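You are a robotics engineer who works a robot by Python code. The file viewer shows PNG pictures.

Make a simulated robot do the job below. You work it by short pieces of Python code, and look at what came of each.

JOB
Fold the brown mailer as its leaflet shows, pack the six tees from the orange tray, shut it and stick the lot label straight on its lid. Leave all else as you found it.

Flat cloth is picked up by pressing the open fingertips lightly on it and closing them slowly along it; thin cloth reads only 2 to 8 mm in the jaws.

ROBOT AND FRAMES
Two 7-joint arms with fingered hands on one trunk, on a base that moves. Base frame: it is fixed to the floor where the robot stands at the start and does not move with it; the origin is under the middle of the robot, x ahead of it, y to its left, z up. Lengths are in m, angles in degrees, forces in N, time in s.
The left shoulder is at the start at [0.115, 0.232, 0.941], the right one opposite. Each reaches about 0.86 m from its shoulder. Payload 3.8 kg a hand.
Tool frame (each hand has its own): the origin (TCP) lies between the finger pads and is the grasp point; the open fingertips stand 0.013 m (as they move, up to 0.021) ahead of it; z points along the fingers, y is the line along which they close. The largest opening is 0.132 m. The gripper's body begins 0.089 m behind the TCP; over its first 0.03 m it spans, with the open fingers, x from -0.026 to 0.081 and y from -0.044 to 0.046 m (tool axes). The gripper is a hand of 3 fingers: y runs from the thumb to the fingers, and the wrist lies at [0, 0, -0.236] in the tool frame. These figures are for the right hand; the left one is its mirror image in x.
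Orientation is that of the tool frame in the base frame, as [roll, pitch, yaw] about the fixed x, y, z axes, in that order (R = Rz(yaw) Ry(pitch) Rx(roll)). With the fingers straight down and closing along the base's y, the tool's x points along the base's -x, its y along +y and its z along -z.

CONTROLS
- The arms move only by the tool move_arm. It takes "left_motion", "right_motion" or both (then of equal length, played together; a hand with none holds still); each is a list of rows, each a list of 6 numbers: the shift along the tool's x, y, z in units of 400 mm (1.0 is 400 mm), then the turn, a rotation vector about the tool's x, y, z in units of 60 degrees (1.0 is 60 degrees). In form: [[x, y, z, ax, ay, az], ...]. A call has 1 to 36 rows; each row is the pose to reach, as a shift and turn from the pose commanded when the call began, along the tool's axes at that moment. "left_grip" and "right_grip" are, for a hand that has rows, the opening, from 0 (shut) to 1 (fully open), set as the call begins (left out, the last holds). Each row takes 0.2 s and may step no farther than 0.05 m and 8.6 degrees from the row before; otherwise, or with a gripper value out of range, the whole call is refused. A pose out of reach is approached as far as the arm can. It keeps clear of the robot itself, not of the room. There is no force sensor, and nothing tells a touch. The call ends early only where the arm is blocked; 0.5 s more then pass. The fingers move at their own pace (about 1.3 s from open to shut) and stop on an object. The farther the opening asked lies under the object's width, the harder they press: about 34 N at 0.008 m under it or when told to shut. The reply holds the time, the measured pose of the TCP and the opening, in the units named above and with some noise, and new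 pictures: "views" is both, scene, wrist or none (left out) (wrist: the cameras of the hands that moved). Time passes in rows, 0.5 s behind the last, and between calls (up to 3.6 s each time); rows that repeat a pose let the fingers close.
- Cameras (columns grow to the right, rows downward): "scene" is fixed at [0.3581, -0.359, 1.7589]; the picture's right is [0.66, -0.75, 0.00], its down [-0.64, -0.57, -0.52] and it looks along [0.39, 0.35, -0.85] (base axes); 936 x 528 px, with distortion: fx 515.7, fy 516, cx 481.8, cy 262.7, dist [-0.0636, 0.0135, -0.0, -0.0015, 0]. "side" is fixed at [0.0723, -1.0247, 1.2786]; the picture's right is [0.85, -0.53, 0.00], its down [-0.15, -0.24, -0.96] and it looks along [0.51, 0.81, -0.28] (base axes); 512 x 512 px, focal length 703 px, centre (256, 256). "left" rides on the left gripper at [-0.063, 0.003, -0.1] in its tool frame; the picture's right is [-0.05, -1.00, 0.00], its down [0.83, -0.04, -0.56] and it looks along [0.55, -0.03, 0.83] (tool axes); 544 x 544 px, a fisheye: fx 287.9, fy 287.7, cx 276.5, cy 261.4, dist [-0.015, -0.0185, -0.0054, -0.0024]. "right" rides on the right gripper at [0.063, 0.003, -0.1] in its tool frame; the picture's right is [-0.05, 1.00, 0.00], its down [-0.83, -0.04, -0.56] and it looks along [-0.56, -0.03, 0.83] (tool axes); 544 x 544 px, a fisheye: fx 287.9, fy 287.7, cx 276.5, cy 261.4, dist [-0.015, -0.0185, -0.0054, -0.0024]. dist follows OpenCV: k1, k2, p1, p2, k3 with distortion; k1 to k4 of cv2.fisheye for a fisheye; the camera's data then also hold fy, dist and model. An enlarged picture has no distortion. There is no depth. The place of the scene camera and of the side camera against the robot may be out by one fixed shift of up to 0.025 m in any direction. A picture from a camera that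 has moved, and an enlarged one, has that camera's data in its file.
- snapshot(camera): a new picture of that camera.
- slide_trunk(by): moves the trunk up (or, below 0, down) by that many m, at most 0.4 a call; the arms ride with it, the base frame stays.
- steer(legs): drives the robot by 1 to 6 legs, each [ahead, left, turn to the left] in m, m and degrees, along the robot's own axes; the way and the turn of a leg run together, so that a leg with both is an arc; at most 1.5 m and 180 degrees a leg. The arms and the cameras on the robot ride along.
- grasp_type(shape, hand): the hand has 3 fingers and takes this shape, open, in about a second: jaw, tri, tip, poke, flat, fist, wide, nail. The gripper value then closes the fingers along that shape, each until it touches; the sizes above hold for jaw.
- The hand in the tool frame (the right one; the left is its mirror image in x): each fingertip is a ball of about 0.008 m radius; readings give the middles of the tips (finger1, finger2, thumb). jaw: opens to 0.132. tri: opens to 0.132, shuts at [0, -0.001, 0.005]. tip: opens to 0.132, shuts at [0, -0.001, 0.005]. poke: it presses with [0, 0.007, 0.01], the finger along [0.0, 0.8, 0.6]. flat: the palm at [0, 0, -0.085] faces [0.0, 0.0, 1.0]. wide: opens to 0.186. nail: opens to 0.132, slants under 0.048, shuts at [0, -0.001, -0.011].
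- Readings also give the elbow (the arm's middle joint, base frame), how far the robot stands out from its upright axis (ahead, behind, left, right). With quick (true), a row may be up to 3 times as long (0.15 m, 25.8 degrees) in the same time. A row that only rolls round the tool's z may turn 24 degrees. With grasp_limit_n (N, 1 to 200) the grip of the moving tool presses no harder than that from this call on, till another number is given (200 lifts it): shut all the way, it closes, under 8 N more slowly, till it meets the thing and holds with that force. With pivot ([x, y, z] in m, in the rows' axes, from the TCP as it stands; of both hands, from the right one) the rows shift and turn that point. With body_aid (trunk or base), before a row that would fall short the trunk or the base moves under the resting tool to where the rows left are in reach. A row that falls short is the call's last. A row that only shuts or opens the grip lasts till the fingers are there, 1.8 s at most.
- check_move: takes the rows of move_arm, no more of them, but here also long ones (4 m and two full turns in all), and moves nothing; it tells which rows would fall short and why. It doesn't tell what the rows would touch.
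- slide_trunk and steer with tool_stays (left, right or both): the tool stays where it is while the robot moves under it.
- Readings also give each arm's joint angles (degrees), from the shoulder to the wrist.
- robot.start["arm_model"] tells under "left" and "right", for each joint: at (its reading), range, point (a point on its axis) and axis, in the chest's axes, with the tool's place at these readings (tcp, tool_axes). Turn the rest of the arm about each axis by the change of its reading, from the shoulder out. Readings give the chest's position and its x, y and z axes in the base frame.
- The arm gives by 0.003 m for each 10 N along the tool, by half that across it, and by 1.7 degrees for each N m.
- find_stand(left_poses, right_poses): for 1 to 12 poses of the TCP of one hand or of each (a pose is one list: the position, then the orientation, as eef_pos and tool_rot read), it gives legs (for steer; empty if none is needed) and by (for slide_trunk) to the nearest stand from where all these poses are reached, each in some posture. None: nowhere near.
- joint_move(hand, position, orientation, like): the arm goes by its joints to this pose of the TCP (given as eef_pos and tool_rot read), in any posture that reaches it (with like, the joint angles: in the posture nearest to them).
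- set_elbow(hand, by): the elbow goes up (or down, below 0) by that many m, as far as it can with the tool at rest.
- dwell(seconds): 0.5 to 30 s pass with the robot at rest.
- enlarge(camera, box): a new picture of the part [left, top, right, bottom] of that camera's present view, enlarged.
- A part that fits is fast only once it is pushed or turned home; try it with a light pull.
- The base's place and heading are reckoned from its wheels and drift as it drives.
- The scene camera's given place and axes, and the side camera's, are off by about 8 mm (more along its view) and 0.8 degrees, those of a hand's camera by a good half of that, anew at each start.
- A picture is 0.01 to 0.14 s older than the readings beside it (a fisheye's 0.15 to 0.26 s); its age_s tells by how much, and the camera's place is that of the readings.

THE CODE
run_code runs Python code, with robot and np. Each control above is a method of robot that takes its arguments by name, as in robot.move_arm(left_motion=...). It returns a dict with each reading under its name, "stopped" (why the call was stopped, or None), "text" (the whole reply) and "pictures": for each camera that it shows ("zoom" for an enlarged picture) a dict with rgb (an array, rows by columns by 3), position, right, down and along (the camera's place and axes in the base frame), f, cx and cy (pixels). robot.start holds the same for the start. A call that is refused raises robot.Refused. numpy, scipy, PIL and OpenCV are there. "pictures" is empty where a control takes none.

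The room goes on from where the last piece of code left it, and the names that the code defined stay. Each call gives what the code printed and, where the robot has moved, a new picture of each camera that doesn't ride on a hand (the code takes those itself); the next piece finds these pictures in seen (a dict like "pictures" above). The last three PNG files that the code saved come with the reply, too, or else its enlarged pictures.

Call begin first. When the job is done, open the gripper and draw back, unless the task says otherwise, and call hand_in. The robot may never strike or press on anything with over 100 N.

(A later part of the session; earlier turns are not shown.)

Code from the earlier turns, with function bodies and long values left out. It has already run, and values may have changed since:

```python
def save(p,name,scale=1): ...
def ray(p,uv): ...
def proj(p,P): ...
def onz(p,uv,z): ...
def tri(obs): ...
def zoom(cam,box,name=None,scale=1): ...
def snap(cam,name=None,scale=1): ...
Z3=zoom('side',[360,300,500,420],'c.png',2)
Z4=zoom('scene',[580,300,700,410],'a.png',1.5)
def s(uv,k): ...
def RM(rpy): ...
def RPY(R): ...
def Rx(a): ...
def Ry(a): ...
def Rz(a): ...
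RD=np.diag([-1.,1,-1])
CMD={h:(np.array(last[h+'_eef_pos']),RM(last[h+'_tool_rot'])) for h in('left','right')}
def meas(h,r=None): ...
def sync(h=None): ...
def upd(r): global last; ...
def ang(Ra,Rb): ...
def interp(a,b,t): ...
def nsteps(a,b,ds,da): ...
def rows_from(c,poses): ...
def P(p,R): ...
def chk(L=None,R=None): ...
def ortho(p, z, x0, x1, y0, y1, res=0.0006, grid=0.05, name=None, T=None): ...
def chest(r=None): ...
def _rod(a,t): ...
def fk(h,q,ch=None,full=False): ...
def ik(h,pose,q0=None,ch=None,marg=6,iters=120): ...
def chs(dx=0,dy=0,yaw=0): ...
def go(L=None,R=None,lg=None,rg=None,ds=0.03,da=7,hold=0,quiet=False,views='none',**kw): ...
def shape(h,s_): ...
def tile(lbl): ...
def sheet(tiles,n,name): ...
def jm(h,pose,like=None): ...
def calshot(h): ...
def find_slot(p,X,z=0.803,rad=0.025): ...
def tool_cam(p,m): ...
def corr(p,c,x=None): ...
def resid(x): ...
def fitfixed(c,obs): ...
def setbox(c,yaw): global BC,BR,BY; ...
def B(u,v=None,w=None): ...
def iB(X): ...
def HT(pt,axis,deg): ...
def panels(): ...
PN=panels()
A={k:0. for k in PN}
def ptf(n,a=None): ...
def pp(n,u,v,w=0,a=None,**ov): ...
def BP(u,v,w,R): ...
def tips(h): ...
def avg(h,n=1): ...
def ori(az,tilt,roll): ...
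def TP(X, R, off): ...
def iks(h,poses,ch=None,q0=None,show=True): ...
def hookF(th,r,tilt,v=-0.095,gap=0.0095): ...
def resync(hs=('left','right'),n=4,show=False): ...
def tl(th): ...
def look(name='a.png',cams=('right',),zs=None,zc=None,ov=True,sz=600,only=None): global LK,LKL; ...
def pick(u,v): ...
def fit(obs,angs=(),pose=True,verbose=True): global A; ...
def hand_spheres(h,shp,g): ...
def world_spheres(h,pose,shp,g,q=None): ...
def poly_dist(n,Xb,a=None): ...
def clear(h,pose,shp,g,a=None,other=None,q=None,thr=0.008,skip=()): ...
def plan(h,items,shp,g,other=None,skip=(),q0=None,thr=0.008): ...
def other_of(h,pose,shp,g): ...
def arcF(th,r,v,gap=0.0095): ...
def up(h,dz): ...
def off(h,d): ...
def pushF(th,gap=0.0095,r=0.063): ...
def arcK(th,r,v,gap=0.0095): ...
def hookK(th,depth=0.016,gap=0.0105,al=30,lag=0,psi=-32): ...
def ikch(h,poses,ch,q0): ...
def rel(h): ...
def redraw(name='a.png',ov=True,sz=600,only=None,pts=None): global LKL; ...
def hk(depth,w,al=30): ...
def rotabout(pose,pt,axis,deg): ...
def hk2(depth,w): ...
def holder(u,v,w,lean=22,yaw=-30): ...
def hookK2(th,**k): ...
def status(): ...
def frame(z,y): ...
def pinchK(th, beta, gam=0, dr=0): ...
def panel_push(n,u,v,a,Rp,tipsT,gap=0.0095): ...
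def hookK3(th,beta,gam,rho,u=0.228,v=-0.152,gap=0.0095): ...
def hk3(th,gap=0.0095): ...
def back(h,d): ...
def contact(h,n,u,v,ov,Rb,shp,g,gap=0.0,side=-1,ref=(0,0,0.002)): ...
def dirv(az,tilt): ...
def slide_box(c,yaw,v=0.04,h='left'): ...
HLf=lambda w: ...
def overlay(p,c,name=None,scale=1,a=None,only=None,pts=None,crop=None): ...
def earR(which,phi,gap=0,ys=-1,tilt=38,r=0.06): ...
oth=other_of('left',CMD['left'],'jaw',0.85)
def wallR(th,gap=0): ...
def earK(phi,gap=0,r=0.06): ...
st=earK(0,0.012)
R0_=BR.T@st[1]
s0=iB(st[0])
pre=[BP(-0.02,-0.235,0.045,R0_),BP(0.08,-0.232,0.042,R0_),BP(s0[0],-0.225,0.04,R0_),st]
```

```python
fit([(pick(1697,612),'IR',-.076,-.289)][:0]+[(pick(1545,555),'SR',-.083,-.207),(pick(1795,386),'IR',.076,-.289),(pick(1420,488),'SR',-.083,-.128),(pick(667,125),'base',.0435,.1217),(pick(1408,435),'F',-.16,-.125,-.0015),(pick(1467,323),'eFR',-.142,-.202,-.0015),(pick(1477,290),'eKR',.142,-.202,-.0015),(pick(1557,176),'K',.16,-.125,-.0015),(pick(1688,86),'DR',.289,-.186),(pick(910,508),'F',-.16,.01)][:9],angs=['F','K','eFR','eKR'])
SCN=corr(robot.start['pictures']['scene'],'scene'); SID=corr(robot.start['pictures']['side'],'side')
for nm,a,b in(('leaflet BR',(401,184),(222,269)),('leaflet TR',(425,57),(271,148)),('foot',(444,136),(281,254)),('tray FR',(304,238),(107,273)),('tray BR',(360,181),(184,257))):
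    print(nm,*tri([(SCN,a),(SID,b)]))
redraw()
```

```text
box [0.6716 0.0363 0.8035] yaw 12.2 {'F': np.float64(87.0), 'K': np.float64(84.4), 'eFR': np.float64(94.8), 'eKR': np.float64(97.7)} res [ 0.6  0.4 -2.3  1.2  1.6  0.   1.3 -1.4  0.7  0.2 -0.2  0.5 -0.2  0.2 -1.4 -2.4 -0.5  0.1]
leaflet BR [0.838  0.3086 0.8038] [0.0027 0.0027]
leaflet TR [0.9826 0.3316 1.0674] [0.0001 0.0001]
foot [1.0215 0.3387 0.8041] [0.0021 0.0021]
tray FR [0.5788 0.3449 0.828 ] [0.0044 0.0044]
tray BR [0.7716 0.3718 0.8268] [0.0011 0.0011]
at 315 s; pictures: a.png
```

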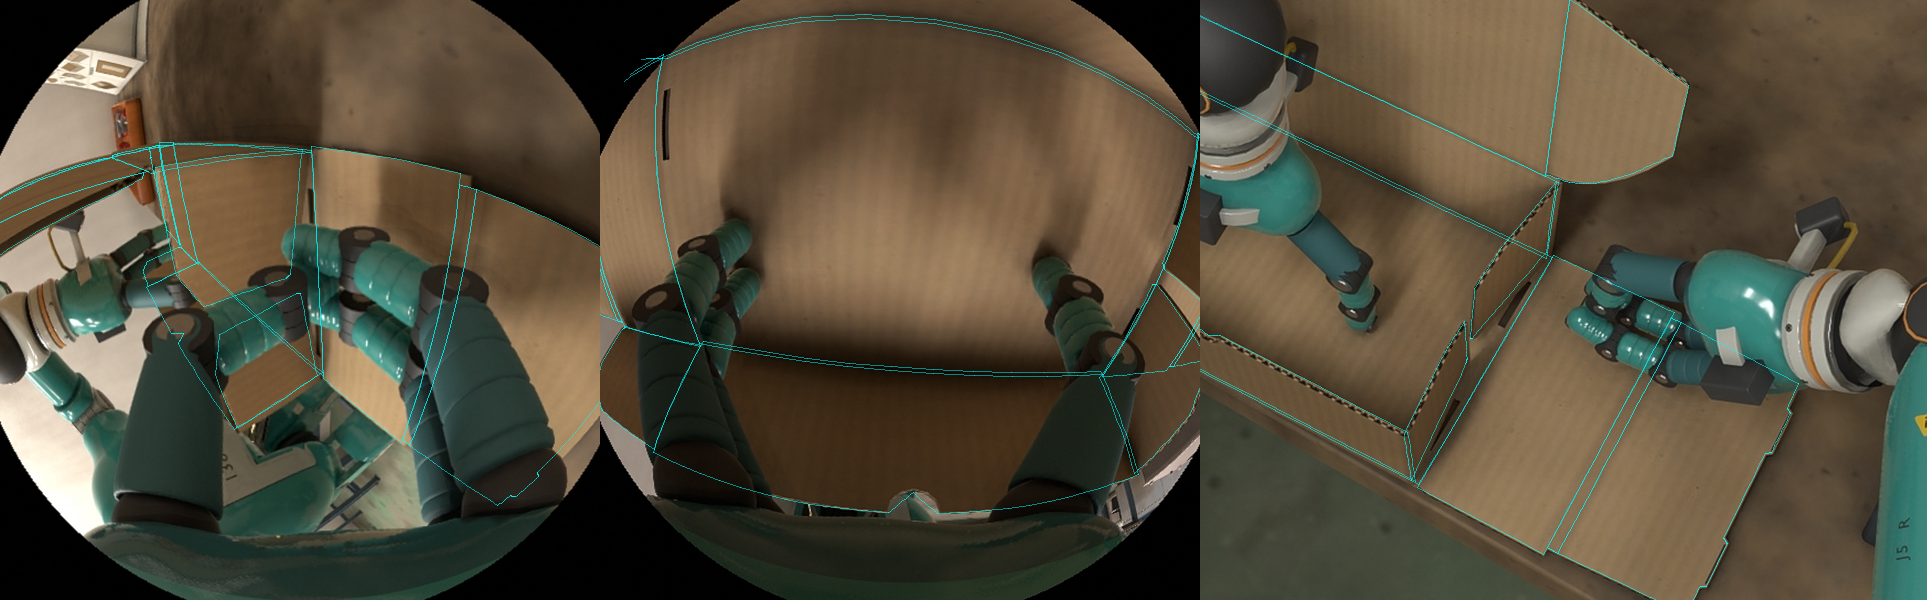

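```python
Z3c=corr(Z3,'side'); Z4c=corr(Z4,'scene')
DP={}
for nm,a,b in(('topFL',(428,420),(148,345)),('topFR',(862,648),(642,512)),('topBR',(1010,308),(943,370)),('topBL',(592,97),(460,210)),('labFL',(448,567),(124,404)),('labFR',(737,723),(448,525)),('labBR',(902,345),(783,363)),('labBL',(626,205),(466,257))):
    X,r_=tri([(Z4c,s(a,1.5)),(Z3c,s(b,2))]); DP[nm]=X; print(nm,X,r_)
def obox(c,R,half): return (np.array(c,float),np.array(R,float),np.array(half,float))
dc=np.mean([DP[k] for k in('topFL','topFR','topBR','topBL')],0)
up_=np.array([0.1446,0.023,0.2636]); Ll=np.linalg.norm(up_); up_/=Ll; ly=np.array([-np.sin(np.radians(10)),np.cos(np.radians(10)),0]); ly-=up_*(ly@up_); ly/=np.linalg.norm(ly)
ENV={'disp':obox([dc[0]-0.012,dc[1],0.84],Rz(11),[0.072,0.068,dc[2]-0.84+0.002]),
     'leaf':obox(np.array([0.838,0.3086,0.803])+up_*Ll/2+ly*0.21,np.array([np.cross(ly,up_),ly,up_]).T,[0.003,0.21,Ll/2]),
     'tray':obox([0.655,0.50,0.82],Rz(8),[0.105,0.145,0.022])}
def clear(h,pose,shp,g,a=None,other=None,q=None,thr=0.008,skip=()):
    W,N=world_spheres(h,pose,shp,g,q); Xb=iB(W[:,:3]); out=[]
    for n in PN:
        if n in skip: continue
        d=poly_dist(n,Xb,a)-W[:,3]; i=d.argmin()
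        if d[i]<thr: out.append('%s/%s %.0f'%(n,N[i],d[i]*1000))
    inn=(W[:,:2]-[0.6242,-0.1826])@np.array([0.985,0.174])
    d=np.hypot(np.maximum(W[:,2]-0.8005,0),np.maximum(-inn,0))-W[:,3]; i=d.argmin()
    if d[i]<thr and 'table' not in skip: out.append('table/%s %.0f'%(N[i],d[i]*1000))
    for k,(c,R,hf) in ENV.items():
        if k in skip: continue
        d=np.linalg.norm(np.maximum(np.abs((W[:,:3]-c)@R)-hf,0),axis=1)-W[:,3]; i=d.argmin()
        if d[i]<0.03: out.append('%s/%s %.0f'%(k.upper(),N[i],d[i]*1000))
    if other is not None:
        W2,N2=other; D=np.linalg.norm(W[:,None,:3]-W2[None,:,:3],axis=2)-W[:,3,None]-W2[None,:,3]; i,j=np.unravel_index(D.argmin(),D.shape)
        if D[i,j]<0.06: out.append('OTHER %s/%s %.0f'%(N[i],N2[j],D[i,j]*1000))
    return out
RU=Rz(180)@RD
HRf=lambda w:BP(-0.018,-0.018,w,RU)
qr=plan('right',[(HRf(0.013),{'K':92})],'jaw',1.0,skip=('base',),thr=0.02,q0=[115,38,-90,94,-86,75,0])
oth=world_spheres('right',HRf(0.013),'jaw',1.0,qr)
def earL(which,phi,gap=0,r=0.06):
    sg=-1 if which=='F' else 1
    az=np.interp(phi,[0,60,130],[78,85,95]) if which=='F' else np.interp(phi,[0,40,130],[84,88,85])
    return contact('left','e'+which+'L',sg*0.119,0.125+r,{'e'+which+'L':phi},frame(dirv(-az,40),[0,0,-1]),'jaw',0,gap)
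for wch in 'FK':
    plan('left',[(earL(wch,t,gap=0.015*(t==0)),{'e'+wch+'L':t}) for t in (0,30,60,95,128)],'jaw',0,oth,thr=0.012,q0=[66,75,-49,94,-48,63,-79])
```

```text
topFL [ 0.7551 -0.3096  0.8747] [0.0003 0.0003]
topFR [ 0.7747 -0.4241  0.8773] [0.0007 0.0007]
topBR [ 0.8789 -0.4071  0.8762] [0.0005 0.0005]
topBL [ 0.8598 -0.2922  0.8764] [0.0008 0.0008]
labFL [ 0.725  -0.3354  0.878 ] [0.0007 0.0007]
labFR [ 0.738  -0.4105  0.8784] [0.0006 0.0006]
labBR [ 0.8503 -0.391   0.8784] [0.0005 0.0005]
labBL [ 0.8375 -0.3161  0.8784] [0.0006 0.0006]
{'K': 92} [114  43 -90  98 -86  75 -17]  m39 ['lid/cam 8', 'eFR/f+2 15', 'eKR/f+2 13', 'table/f+tip 3']
{'eFL': 0} [ 23  92 -21 139 -84  28 -30]  m3 []
{'eFL': 30} [ 54  95 -50 129 -62  27 -50]  m13 ['eFL/f-tip 0']
{'eFL': 60} [ 60  87 -51 121 -63  35 -51]  m21 ['eFL/f-tip 0']
{'eFL': 95} [ 67  78 -53 115 -65  42 -50]  m27 ['eFL/f+tip 0']
{'eFL': 128} [ 70  73 -54 113 -67  45 -50]  m29 ['eFL/f+tip 0', 'OTHER f-tip/th2 33']
{'eKL': 0} [ 75  68 -54  81 -54  55 -67]  m58 ['TRAY/f-0 29']
{'eKL': 30} [ 70  75 -53  93 -53  52 -66]  m49 ['eKL/f+tip 0']
{'eKL': 60} [ 70  78 -54 102 -55  47 -61]  m41 ['eKL/f+tip 0']
{'eKL': 95} [ 73  76 -57 108 -63  41 -50]  m35 ['eKL/f-tip 0']
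{'eKL': 128} [ 76  73 -60 108 -69  39 -43]  m34 ['eKL/f-tip -0', 'DL/cam 5', 'OTHER f+tip/th2 43']
at 315 s; pictures: none, as the robot has not moved
```

```python
st=earL('F',0,0.018); RL_=BR.T@st[1]
go(L=[up('left',0.03),BP(-0.025,0.02,0.125,RD),BP(-0.05,0.15,0.15,RD),BP(-0.10,0.2,0.14,RL_)],R=[CMD['right'],off('right',[-0.04,-0.03,0.03]),BP(-0.025,-0.22,0.15,BR.T@CMD['right'][1]),BP(-0.03,-0.15,0.14,RU)],quiet=True,ds=0.035)
go(R=BP(-0.022,-0.018,0.12,RU),rg=1.0,lg=0,quiet=True)
go(R=HRf(0.025),quiet=True,hold=1); resync(n=1)
go(R=HRf(0.001),ds=0.006,hold=1)
go(L=st,ds=0.02)
look(cams=('right','left'),zc=[300,170,520,380])
```

```text
resync left [ 0.7 -0.9  1.8] 0.41
resync right [ 2.9 -0.7 -0.3] 0.41
L box [-0.0999  0.2002  0.1421] err [-0.4  1.2  0.3] 0.0 w 0.0002 J [113 114 -99 141 -50  29 -48] elb [0.23 0.55 1.19]
R box [-0.018  -0.0169  0.0099] err [0.  1.1 8.9] 0.5 w 0.1319 J [  97   40  -68   98 -100   92  -18] elb [ 0.6  -0.28  1.04]
L box [-0.1243  0.1871  0.0362] err [-1.8  0.6  0.5] 0.2 w 0.0002 J [ 103  102 -113  142  -76    8  -39] elb [0.29 0.55 1.16]
R box [-0.0179 -0.0187  0.0108] err [ 0.1 -0.7  9.8] 0.6 w 0.1319 J [  97   40  -68   98 -100   92  -18] elb [ 0.6  -0.28  1.05]
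at 330 s; pictures: scene, side, a.png
```

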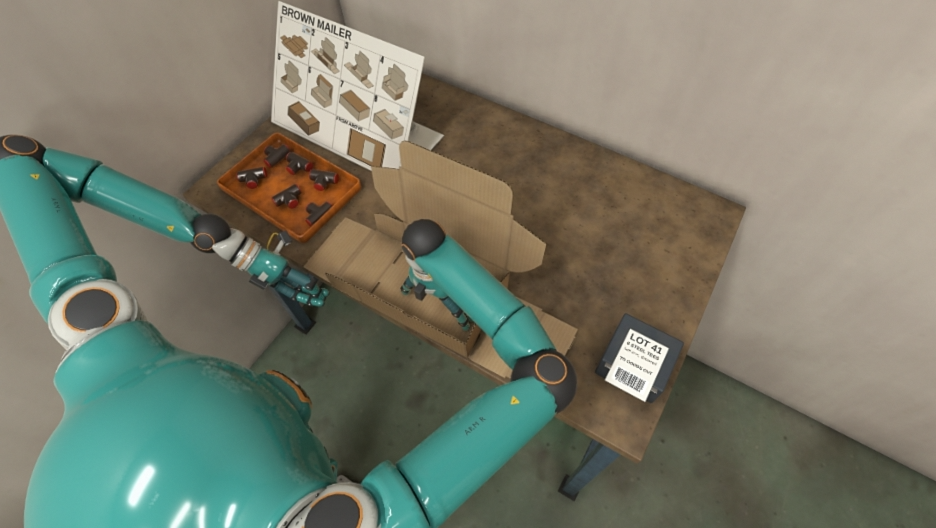

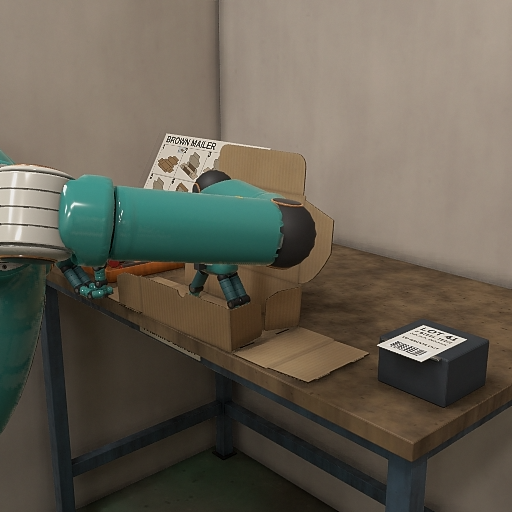

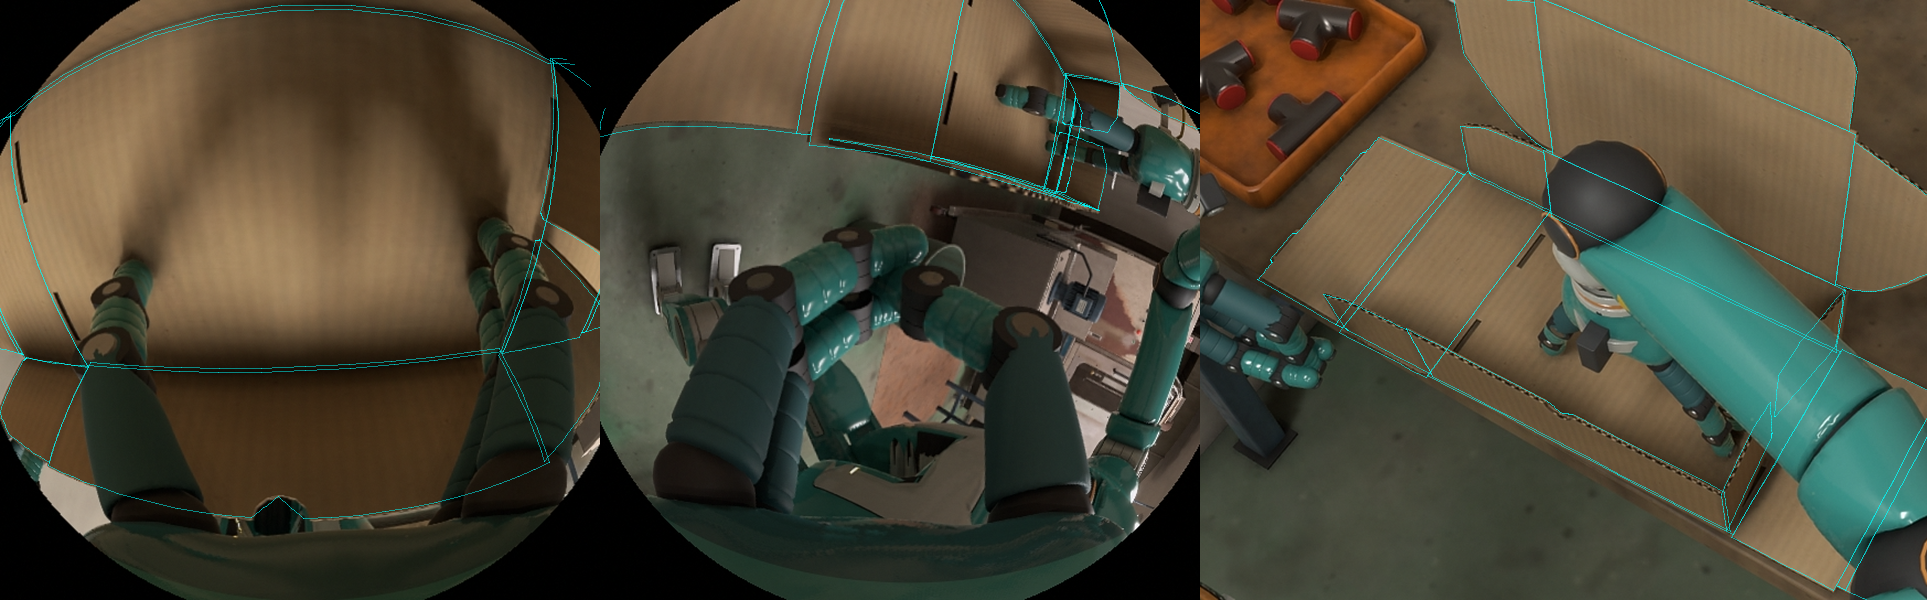

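```python
go(R=HRf(-0.002),quiet=True)
go(L=[earL('F',t) for t in range(0,62,4)],ds=0.006,hold=1)
A['eFL']=58
look(cams=('right','left'),zc=[300,170,520,380])
```

```text
L box [-0.0387  0.1706  0.0396] err [-0.1  1.2 -0.5] 0.3 w 0.0002 J [ 95  91 -94 122 -43  24 -68] elb [0.35 0.54 1.14]
R box [-0.0182 -0.0161  0.0109] err [-0.2  1.9 12.9] 0.6 w 0.1314 J [  97   40  -68   98 -100   92  -18] elb [ 0.6  -0.28  1.05]
at 337 s; pictures: scene, side, a.png
```

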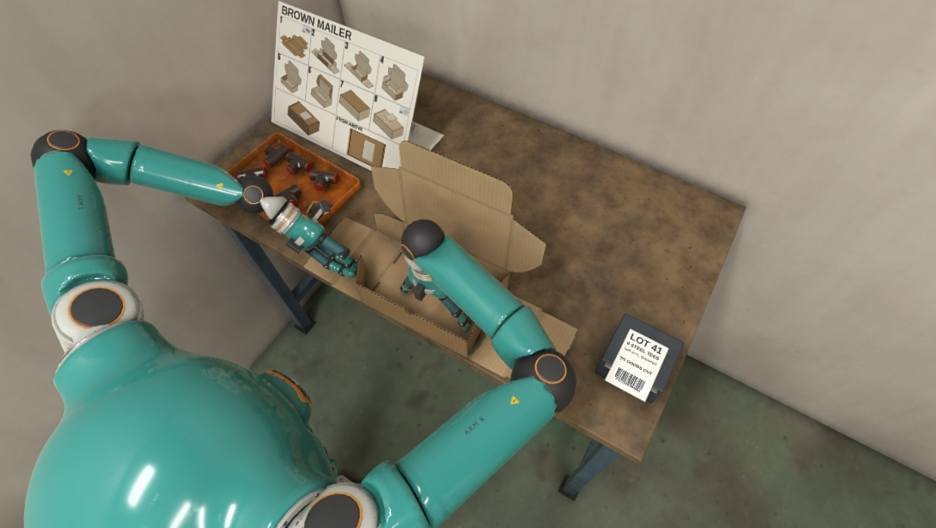

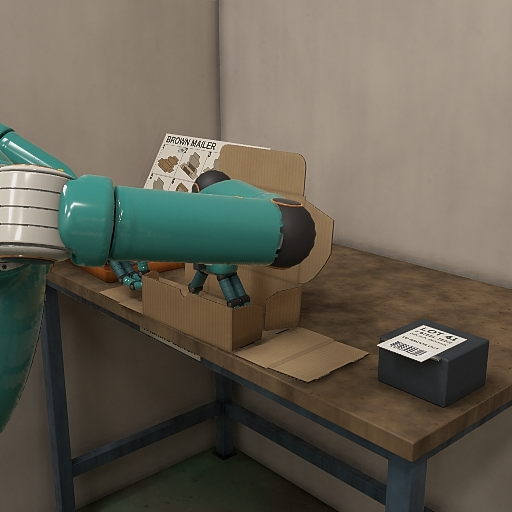

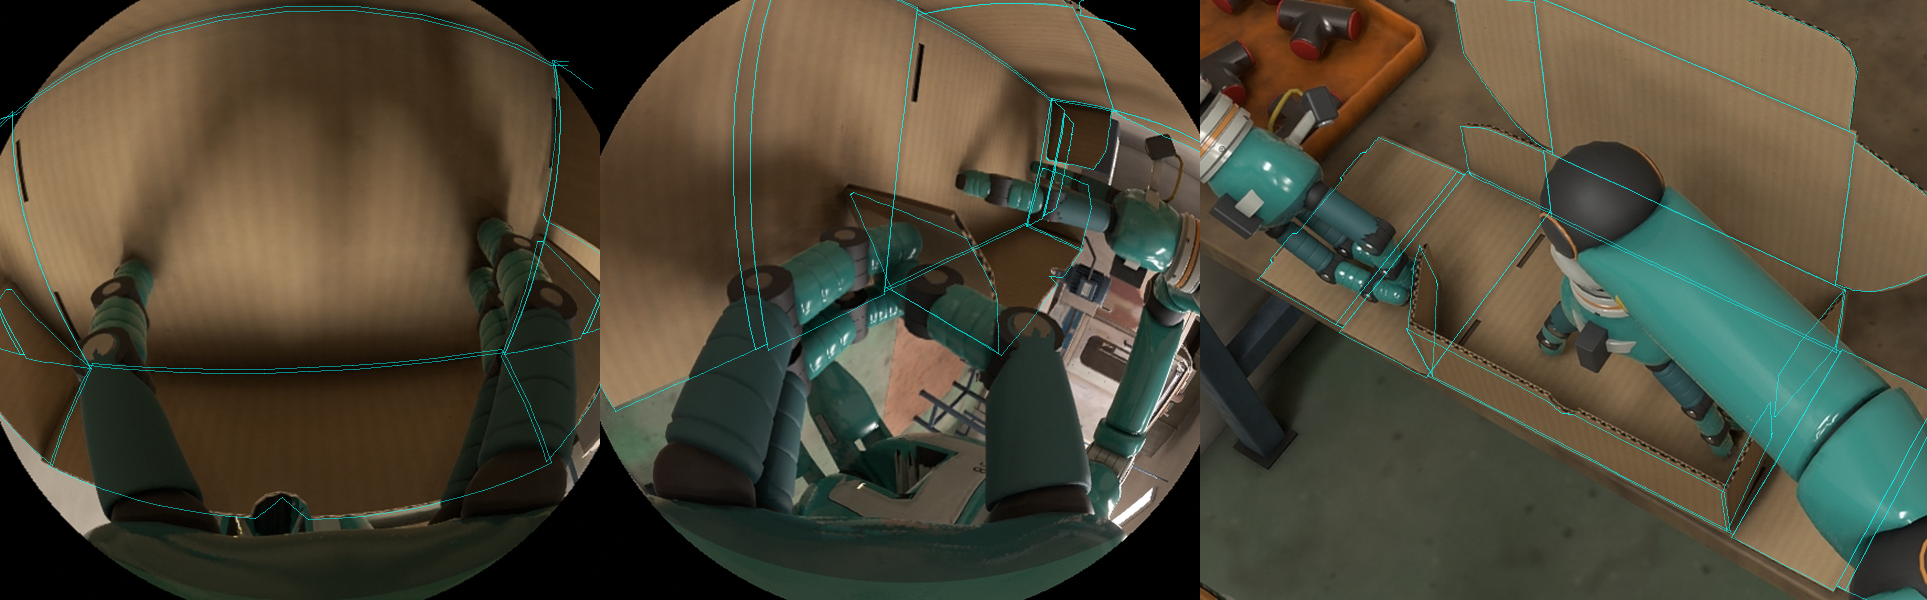

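```python
A['F']=89
go(L=[earL('F',t) for t in range(64,127,4)],ds=0.01,hold=4,quiet=True)
go(L=[earL('F',t) for t in range(116,80,-10)]+[earL('F',85,0.025)],ds=0.015,hold=1,quiet=True)
A['eFL']=93
st=earL('K',0,0.012); R0_=BR.T@st[1]; s0=iB(st[0])
pre=[BP(-0.02,0.232,0.05,R0_),BP(0.08,0.23,0.046,R0_),BP(s0[0],0.222,0.044,R0_),st]
plan('left',[(p,{}) for p in pre],'jaw',0,oth,thr=0.015)
go(L=pre,ds=0.025,quiet=True)
go(L=[earL('K',t) for t in range(0,62,4)],ds=0.006,hold=1)
A['eKL']=58
look(cams=('right','left'),zc=[300,150,520,360])
```

```text
{} [ 71  97 -67 115 -38  36 -75]  m27 ['TRAY/f-0 17']
{} [ 73  81 -59  91 -44  51 -73]  m51 ['TRAY/f-0 10']
{} [ 76  73 -58  80 -47  56 -73]  m57 ['TRAY/f-0 11']
{} [ 77  70 -58  81 -51  53 -69]  m60 ['eKL/f+2 12', 'table/f+2 15', 'TRAY/f-0 29']
L box [0.0424 0.1715 0.0421] err [1.4 0.9 0.2] 0.3 w 0.0002 J [ 96  82 -90 103 -34  36 -77] elb [0.39 0.52 1.12]
R box [-0.0181 -0.0145  0.0103] err [-0.1  3.5 12.3] 0.4 w 0.132 J [ 98  40 -69  98 -99  91 -18] elb [ 0.6  -0.27  1.05]
at 354 s; pictures: scene, side, a.png
```

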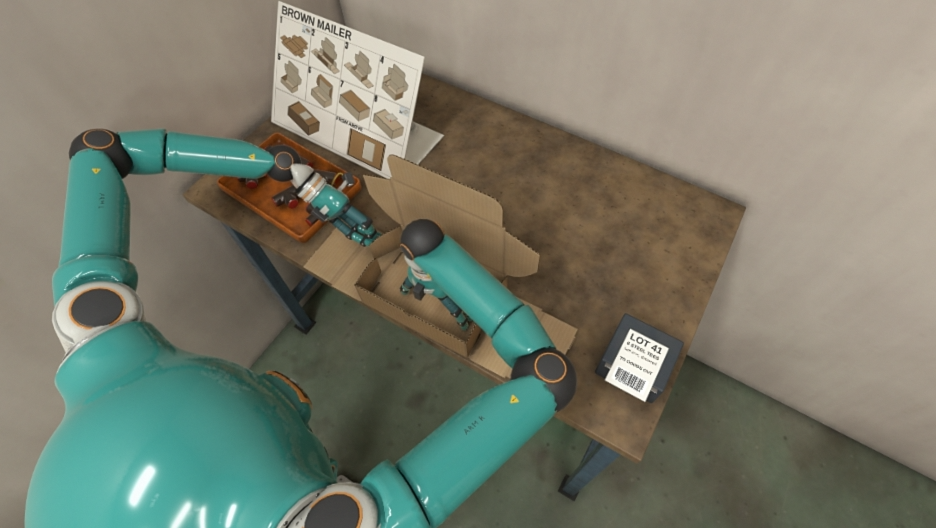

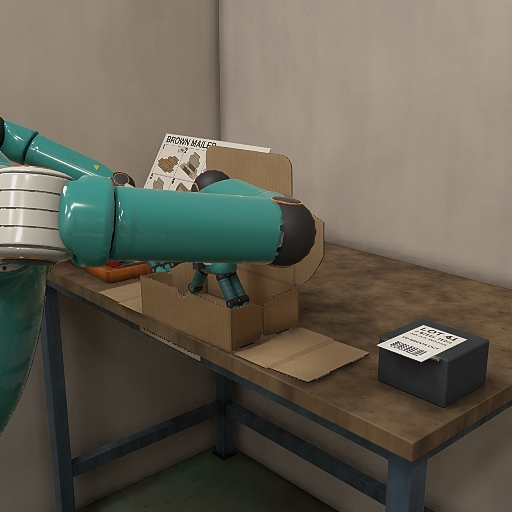

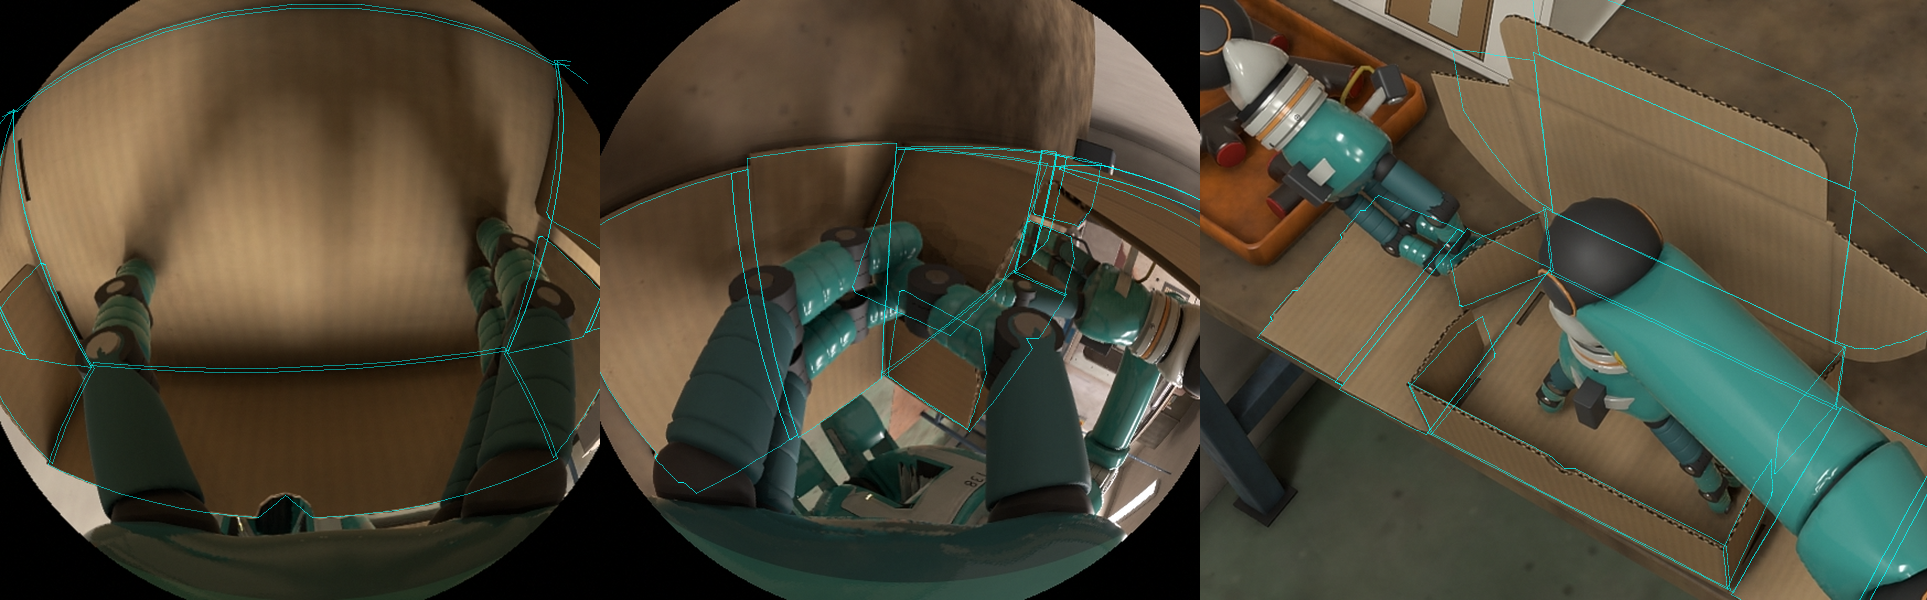

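```python
A['K']=91
go(L=[earL('K',t) for t in range(64,129,4)],ds=0.01,hold=4,quiet=True)
go(L=[earL('K',t) for t in range(118,80,-10)]+[earL('K',85,0.03)],ds=0.015,hold=1)
A['eKL']=92; A['eFL']=88; A['F']=87; A['K']=88
look(cams=('right','left'),zc=[300,150,520,360])
```

```text
L box [0.0216 0.1764 0.0358] err [-2.5  3.2 -1. ] 0.4 w 0.0002 J [ 92  84 -89 107 -35  33 -77] elb [0.38 0.53 1.12]
R box [-0.0181 -0.0146  0.0101] err [-0.1  3.4 12.1] 0.5 w 0.132 J [  98   40  -69   98 -100   91  -18] elb [ 0.6  -0.28  1.05]
at 363 s; pictures: scene, side, a.png
```

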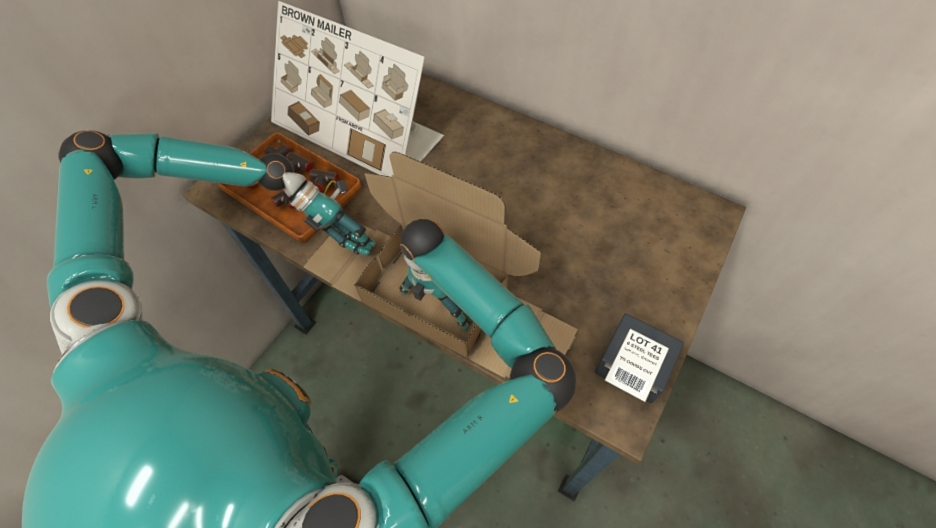

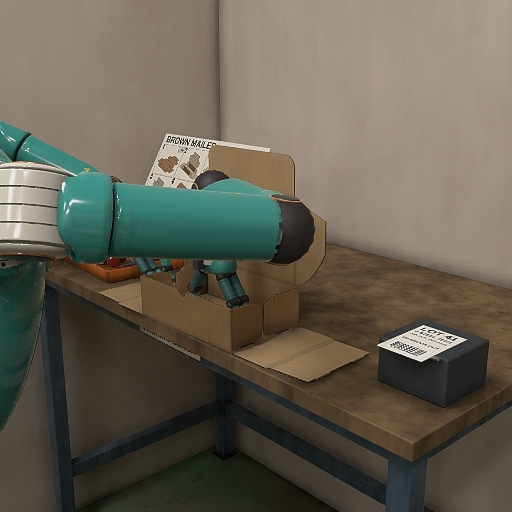

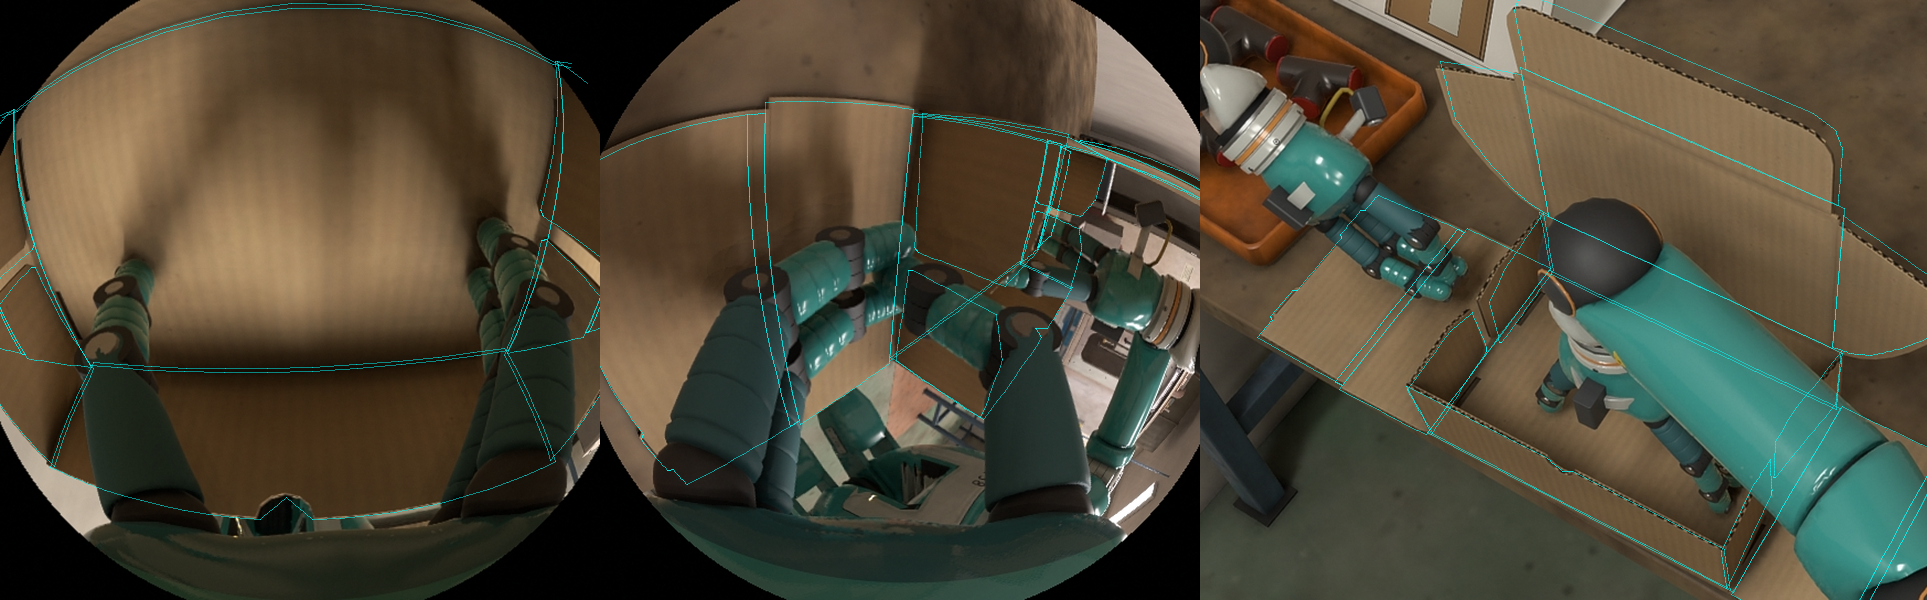

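```python
A.update(K=89.5,eKL=87,lid=0.5)
go(L=[off('left',[-0.01,0.03,0.03]),off('left',[-0.05,0.06,0.10])],quiet=True)
go(R=HRf(0.006),ds=0.004,hold=1)
BC_old,BY_old=BC.copy(),BY
setbox([0.6385,0.0305,BC[2]],10.5)
go(R=HRf(0.006),ds=0.004,da=1,hold=1)
look(cams=('right','left'),zc=[290,150,590,420])
```

```text
L box [-0.0266  0.2334  0.1382] err [-0.7  0.1  1.4] 0.3 w 0.0002 J [ 96 104 -83 118 -32  44 -72] elb [0.28 0.55 1.18]
R box [-0.0195 -0.0161  0.0112] err [-1.5  1.9  5.2] 0.4 w 0.1318 J [  98   40  -69   98 -100   91  -18] elb [ 0.6  -0.28  1.05]
L box [-0.0003  0.2313  0.1364] err [-1.2 -0.7 -0.4] 0.3 w 0.0002 J [ 96 104 -83 118 -32  44 -72] elb [0.29 0.55 1.18]
R box [-0.0163 -0.015   0.0105] err [1.7 3.  4.5] 0.6 w 0.1317 J [  96   41  -69  106 -100   91  -10] elb [ 0.6  -0.29  1.05]
at 370 s; pictures: scene, side, a.png
```

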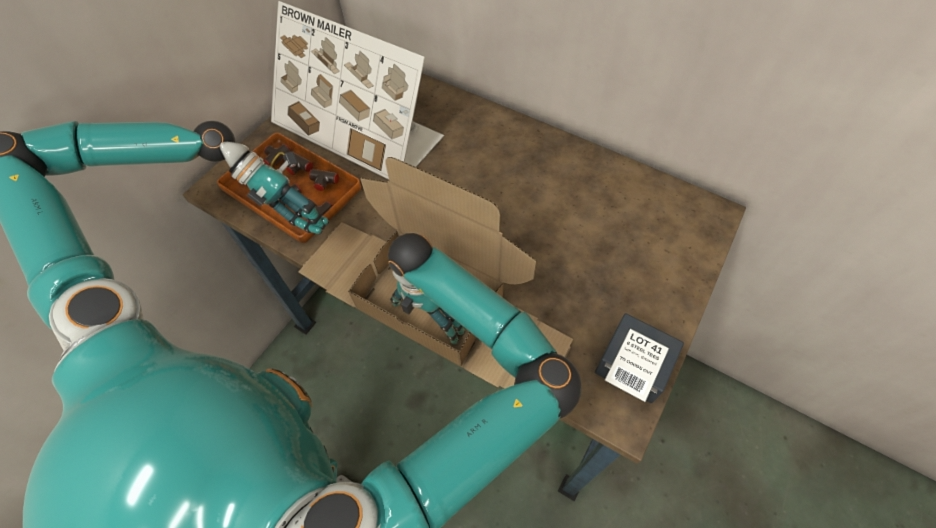

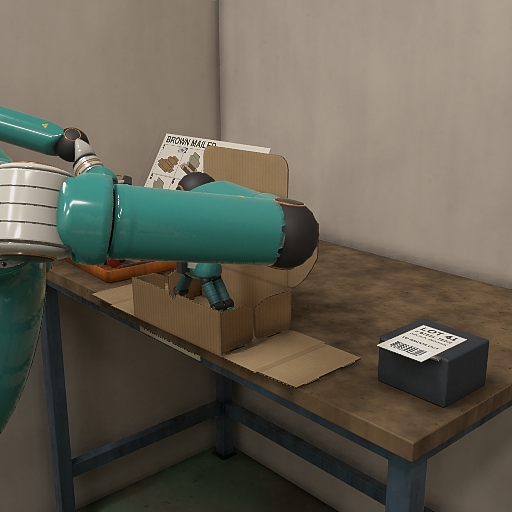

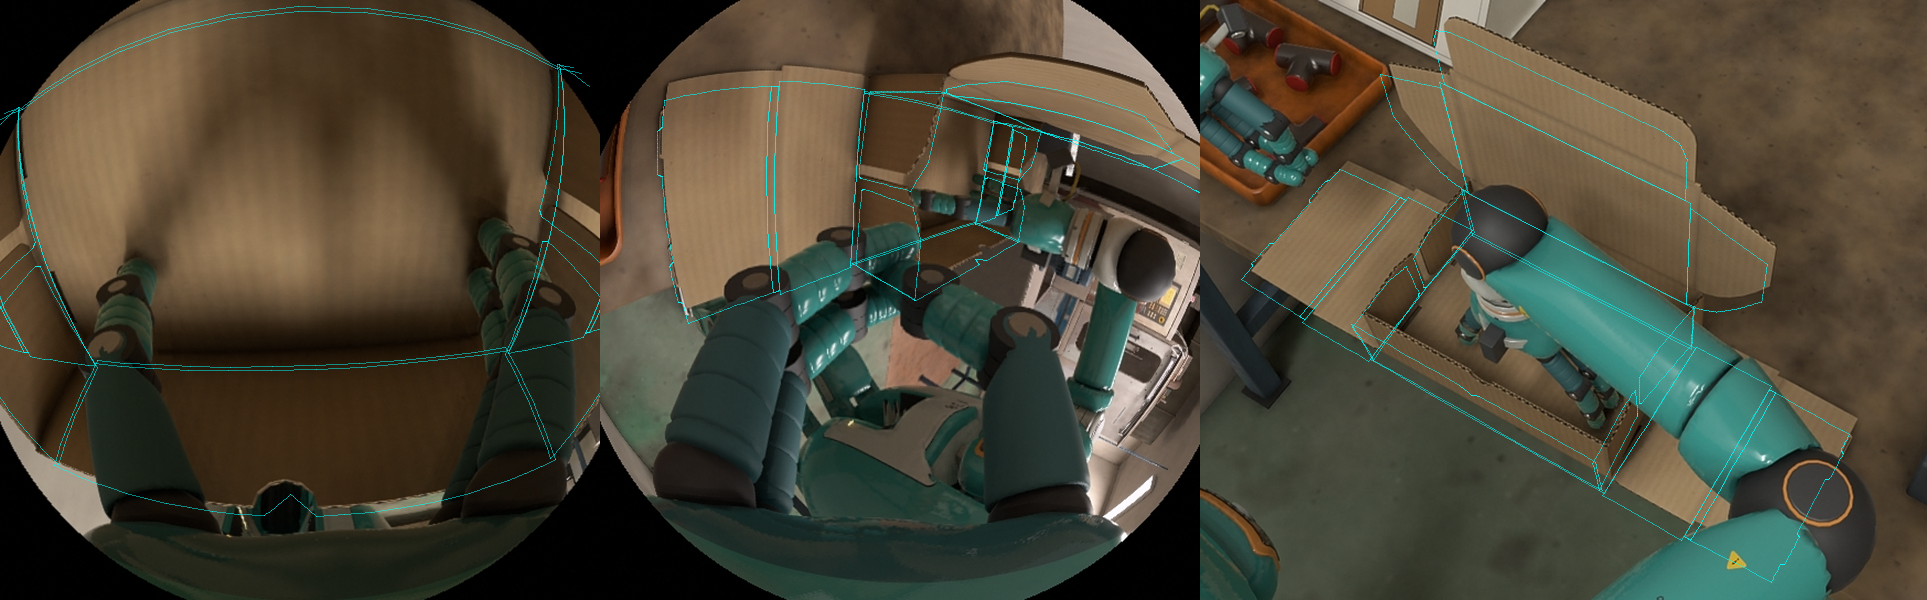

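```python
fit([(pick(1250,273),'IL',-.076,.289),(pick(1347,161),'IL',.076,.289),(pick(1857,418),'IR',.076,-.289),(pick(667,81),'IL',.076,.289),(pick(782,66),'SL',.083,.207),(pick(1610,447),'F',-.16,-.125,-.0015),(pick(1698,184),'lid',.32,-.117)],angs=['F','K'])
go(R=up('right',0.015),ds=0.01,quiet=True)
go(R=[BP(-0.012,-0.018,0.021,RU),BP(-0.012,-0.018,0.006,RU)],ds=0.006,quiet=True,hold=1)
go(R=off('right',[-0.019,0,0]),ds=0.003,hold=1)
go(R=up('right',0.015),ds=0.01,quiet=True)
setbox(BC+BR@np.array([-0.013,0,0]),BY)
look(cams=('right','left'),zc=[290,150,590,420])
```

```text
box [0.6533 0.0328 0.8035] yaw 11.3 {'F': np.float64(88.4), 'K': np.float64(89.2)} res [-0.1  1.3  0.5 -0.3 -0.6  0.4 -0.4 -1.8  0.8  0.7  1.6  1.  -2.7 -1.8]
L box [-0.0122  0.2321  0.136 ] err [-1.1 -0.6 -0.8] 0.3 w 0.0002 J [ 96 104 -83 118 -32  44 -72] elb [0.29 0.55 1.18]
R box [-0.0298 -0.0158  0.0103] err [1.2 2.2 4.3] 0.6 w 0.1308 J [  96   41  -69  106 -100   92  -11] elb [ 0.59 -0.29  1.05]
at 378 s; pictures: scene, side, a.png
```

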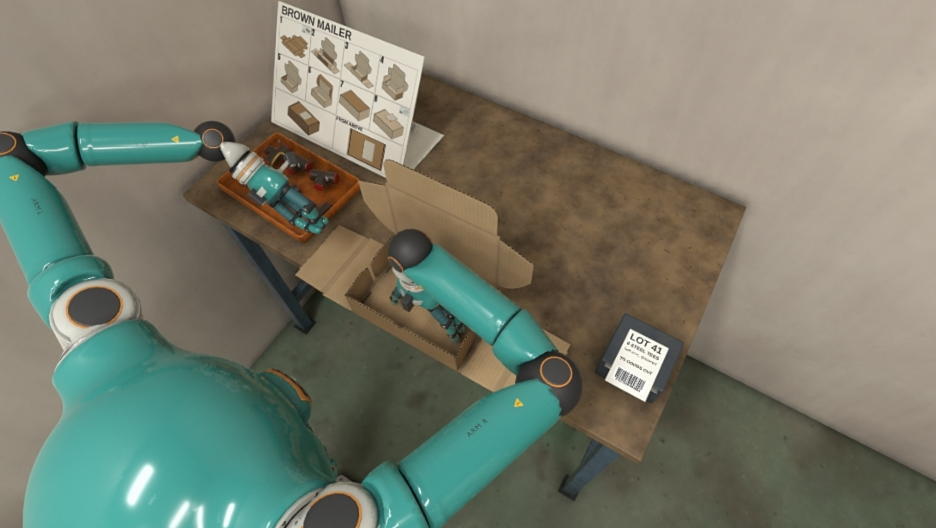

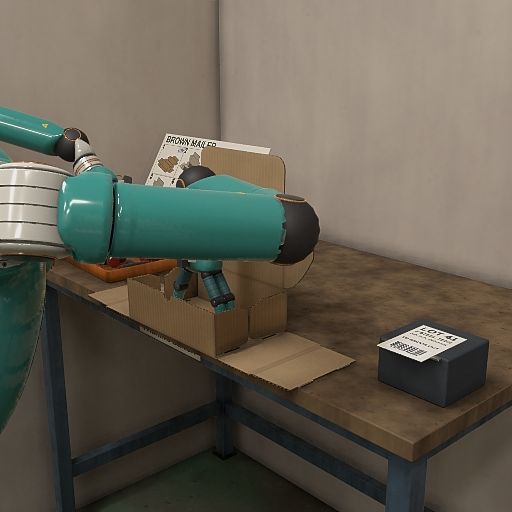

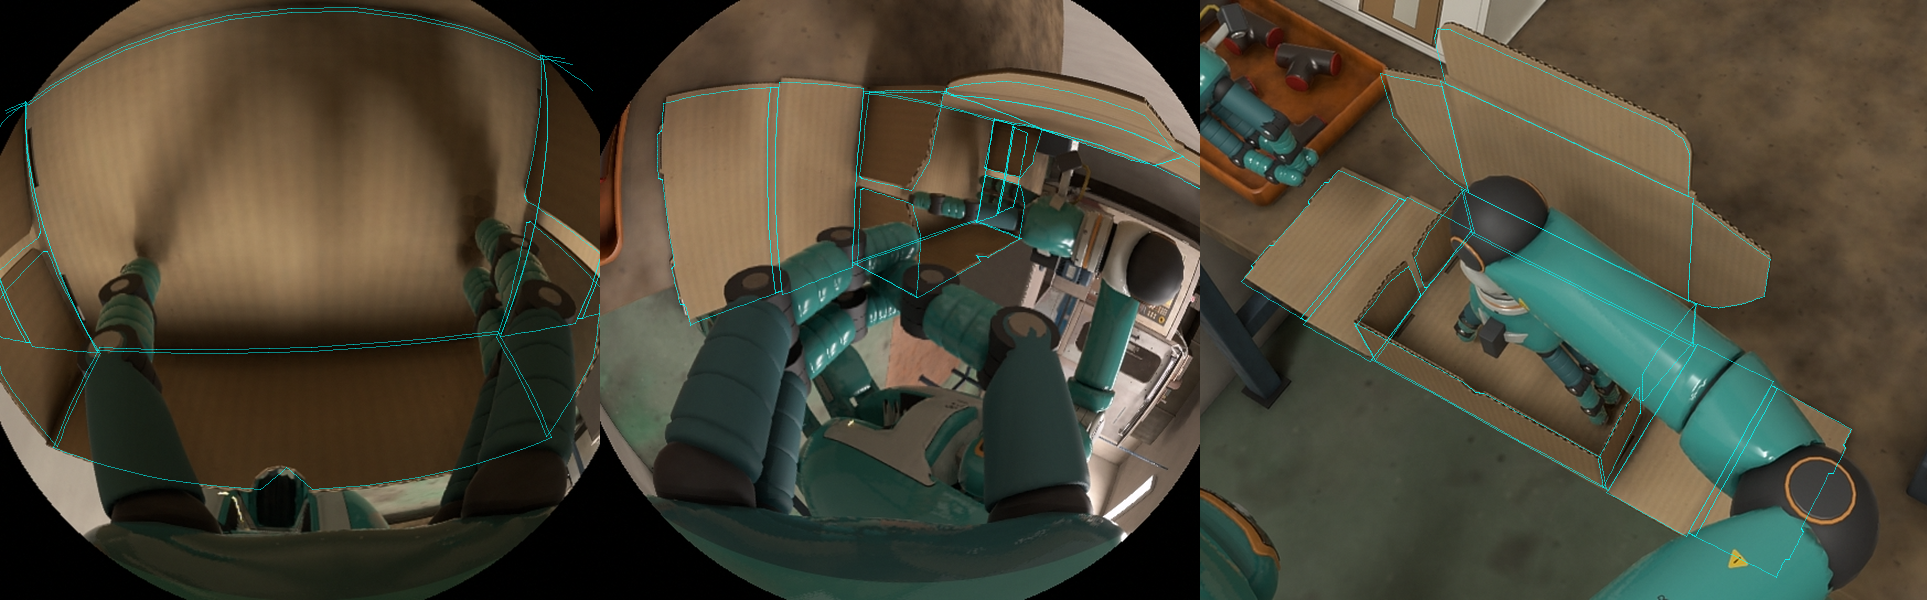

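```python
setbox([0.641,0.0303,BC[2]],11.3)
FT2=[[.012,.031,-.011],[-.012,.031,-.011]]
def hookS(side,sig,u,v,psi,al,gap=0.0095,co=0.0):
    g=1 if side=='L' else -1
    Rb=Rx(g*sig*co)@Rz(g*psi)@Ry(-al)@Rz(90)@RD
    T=ptf('I'+side,dict(A,**{'S'+side:sig,'T'+side:0,'I'+side:0}))
    return panel_push('I'+side,u,g*v,{'S'+side:sig,'T'+side:0,'I'+side:0},T[:3,:3].T@Rb,FT2,gap)
def side_path(side,u0=-0.066):
    it=[(0,-0.105,0.276,-20,27,-0.05,0),(0,-0.105,0.276,-20,27,0.015,0),(0,u0,0.262,-20,27,0.015,0),(5,u0,0.262,-20,27,0.0095,1),(12,u0+0.004,0.264,-22,27,0.0095,1),(20,-0.058,0.268,-35,30,0.0095,0.7),
        (24,-0.056,0.271,-50,30,0.0095,0.5),(27,-0.046,0.272,-70,30,0.0095,0.2),(30,-0.032,0.272,-88,30,0.0095,0)]
    it+=[(t,-0.025,0.272,-88,np.interp(t,[30,90],[30,15]),0.0095,0) for t in range(35,96,5)]
    return [(hookS(side,*i),{'S'+side:min(i[0],90)}) for i in it]
HR2=lambda w:BP(-0.016,-0.038,w,RU)
qr=plan('right',[(HR2(0.013),{})],'jaw',0.5,skip=('base',),thr=0.02)
oth=world_spheres('right',HR2(0.013),'jaw',0.5,qr)
SP=side_path('L')
plan('left',SP[:9]+SP[9::3],'nail',0.35,oth,thr=0.008)
```

```text
{} [112  48 -89 107 -89  75 -13]  m36 ['lid/cam 12', 'eFR/f+1 8', 'eKR/f+1 7', 'table/f+tip 3']
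{'SL': 0} [  34   66   -3  143 -115   96   46] FAIL e0.032 a7 m0 []
{'SL': 0} [  22   51   -5  143 -136   97   35] FAIL e0.022 a4 m0 ['IL/thtip 4', 'table/thtip 8']
{'SL': 0} [  40   74  -31  143 -134   79   57]  m0 ['IL/thtip 4', 'table/f-tip 6']
{'SL': 5} [  41   64  -24  143 -134   95   51] FAIL e0.004 a1 m0 ['IL/f-tip 0', 'table/f-tip 7']
{'SL': 12} [  56   69  -38  143 -130   98   56] FAIL e0.004 a1 m0 ['IL/f+tip -0']
{'SL': 20} [  51   68  -27  143 -125   97   39] FAIL e0.005 a1 m0 ['IL/f+tip 0']
{'SL': 24} [  63   86  -42  142 -112   73   29]  m0 ['IL/f+tip -0']
{'SL': 27} [ 79  96 -62 135 -90  52  -5]  m7 ['IL/f+tip -0']
{'SL': 30} [ 79  95 -61 126 -70  53 -39]  m16 ['IL/f+tip -0', 'TRAY/f-1 29']
{'SL': 35} [ 79  93 -57 125 -71  57 -35]  m17 ['IL/f+tip 0']
{'SL': 50} [ 88  88 -59 126 -74  64 -26]  m17 ['IL/f+tip -0']
{'SL': 65} [100  82 -66 125 -75  68 -17]  m17 ['IL/f+tip 0']
{'SL': 80} [109  75 -71 123 -76  72 -10]  m20 ['IL/f+tip 0']
{'SL': 90} [114  67 -75 119 -77  73  -5]  m23 ['IL/f-tip -7', 'OTHER th1/wrist 35']
at 378 s; pictures: none, as the robot has not moved
```

```python
go(R=BP(-0.016,-0.03,0.035,RU),quiet=True)
r=upd(robot.slide_trunk(by=0.085,tool_stays='both')); print(r['stopped'],r['chest position'],r['trunk travel left (down, up)'])
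resync(n=2); status()
qr=plan('right',[(HR2(0.013),{})],'jaw',0.5,skip=('base',),thr=0.02)
oth=world_spheres('right',HR2(0.013),'jaw',0.5,qr)
plan('left',SP[:9]+SP[9::3],'nail',0.35,oth,thr=0.008)
```

```text
None [0.1625, -0.0052, 1.1815] [-0.481, 0.0]
resync left [-1.6  0.1 -0.3] 0.30
resync right [-2.9  1.3  2. ] 0.20
L box [-0.0002  0.2331  0.1363] err [-0.4 -0.1 -0.2] 0.0 w 0.0002 J [ 82  85 -96 104 -26  39 -87] elb [0.3  0.53 1.23]
R box [-0.0185 -0.0282  0.0371] err [ 0.1 -0.   0.1] 0.0 w 0.132 J [  80   34  -77   90 -101   81  -23] elb [ 0.54 -0.29  1.13]
{} [ 88  35 -92  89 -94  69 -23]  m45 ['lid/cam 12', 'eFR/f+1 8', 'eKR/f+1 7', 'table/f+tip 3']
{'SL': 0} [  37   76  -51  139 -137   69   61]  m3 []
{'SL': 0} [  25   67  -47  132 -147   68   54]  m11 ['IL/thtip 4', 'table/thtip 8']
{'SL': 0} [  37   66  -56  125 -144   65   56]  m17 ['IL/thtip 4', 'table/f-tip 6']
{'SL': 5} [  49   68  -67  128 -143   69   63]  m15 ['IL/f-tip 0', 'table/f-tip 7']
{'SL': 12} [  64   67  -81  128 -140   73   66]  m14 ['IL/f+tip -0']
{'SL': 20} [  61   71  -74  130 -136   69   49]  m13 ['IL/f+tip 0']
{'SL': 24} [  58   74  -68  128 -124   61   27]  m15 ['IL/f+tip -0']
{'SL': 27} [  58   78  -66  120 -101   50   -9]  m22 ['IL/f+tip -0']
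{'SL': 30} [ 57  76 -63 111 -79  52 -44]  m31 ['IL/f+tip -0', 'TRAY/f-1 29']
{'SL': 35} [ 61  76 -65 111 -79  54 -42]  m32 ['IL/f+tip 0']
{'SL': 50} [ 70  74 -69 113 -82  58 -33]  m30 ['IL/f+tip -0']
{'SL': 65} [ 78  69 -73 113 -83  61 -25]  m29 ['IL/f+tip 0']
{'SL': 80} [ 86  63 -78 112 -84  64 -17]  m31 ['IL/f+tip 0']
{'SL': 90} [ 91  56 -81 109 -84  65 -12]  m34 ['IL/f-tip -7', 'OTHER th1/wrist 35']
at 384 s; pictures: scene, side
```

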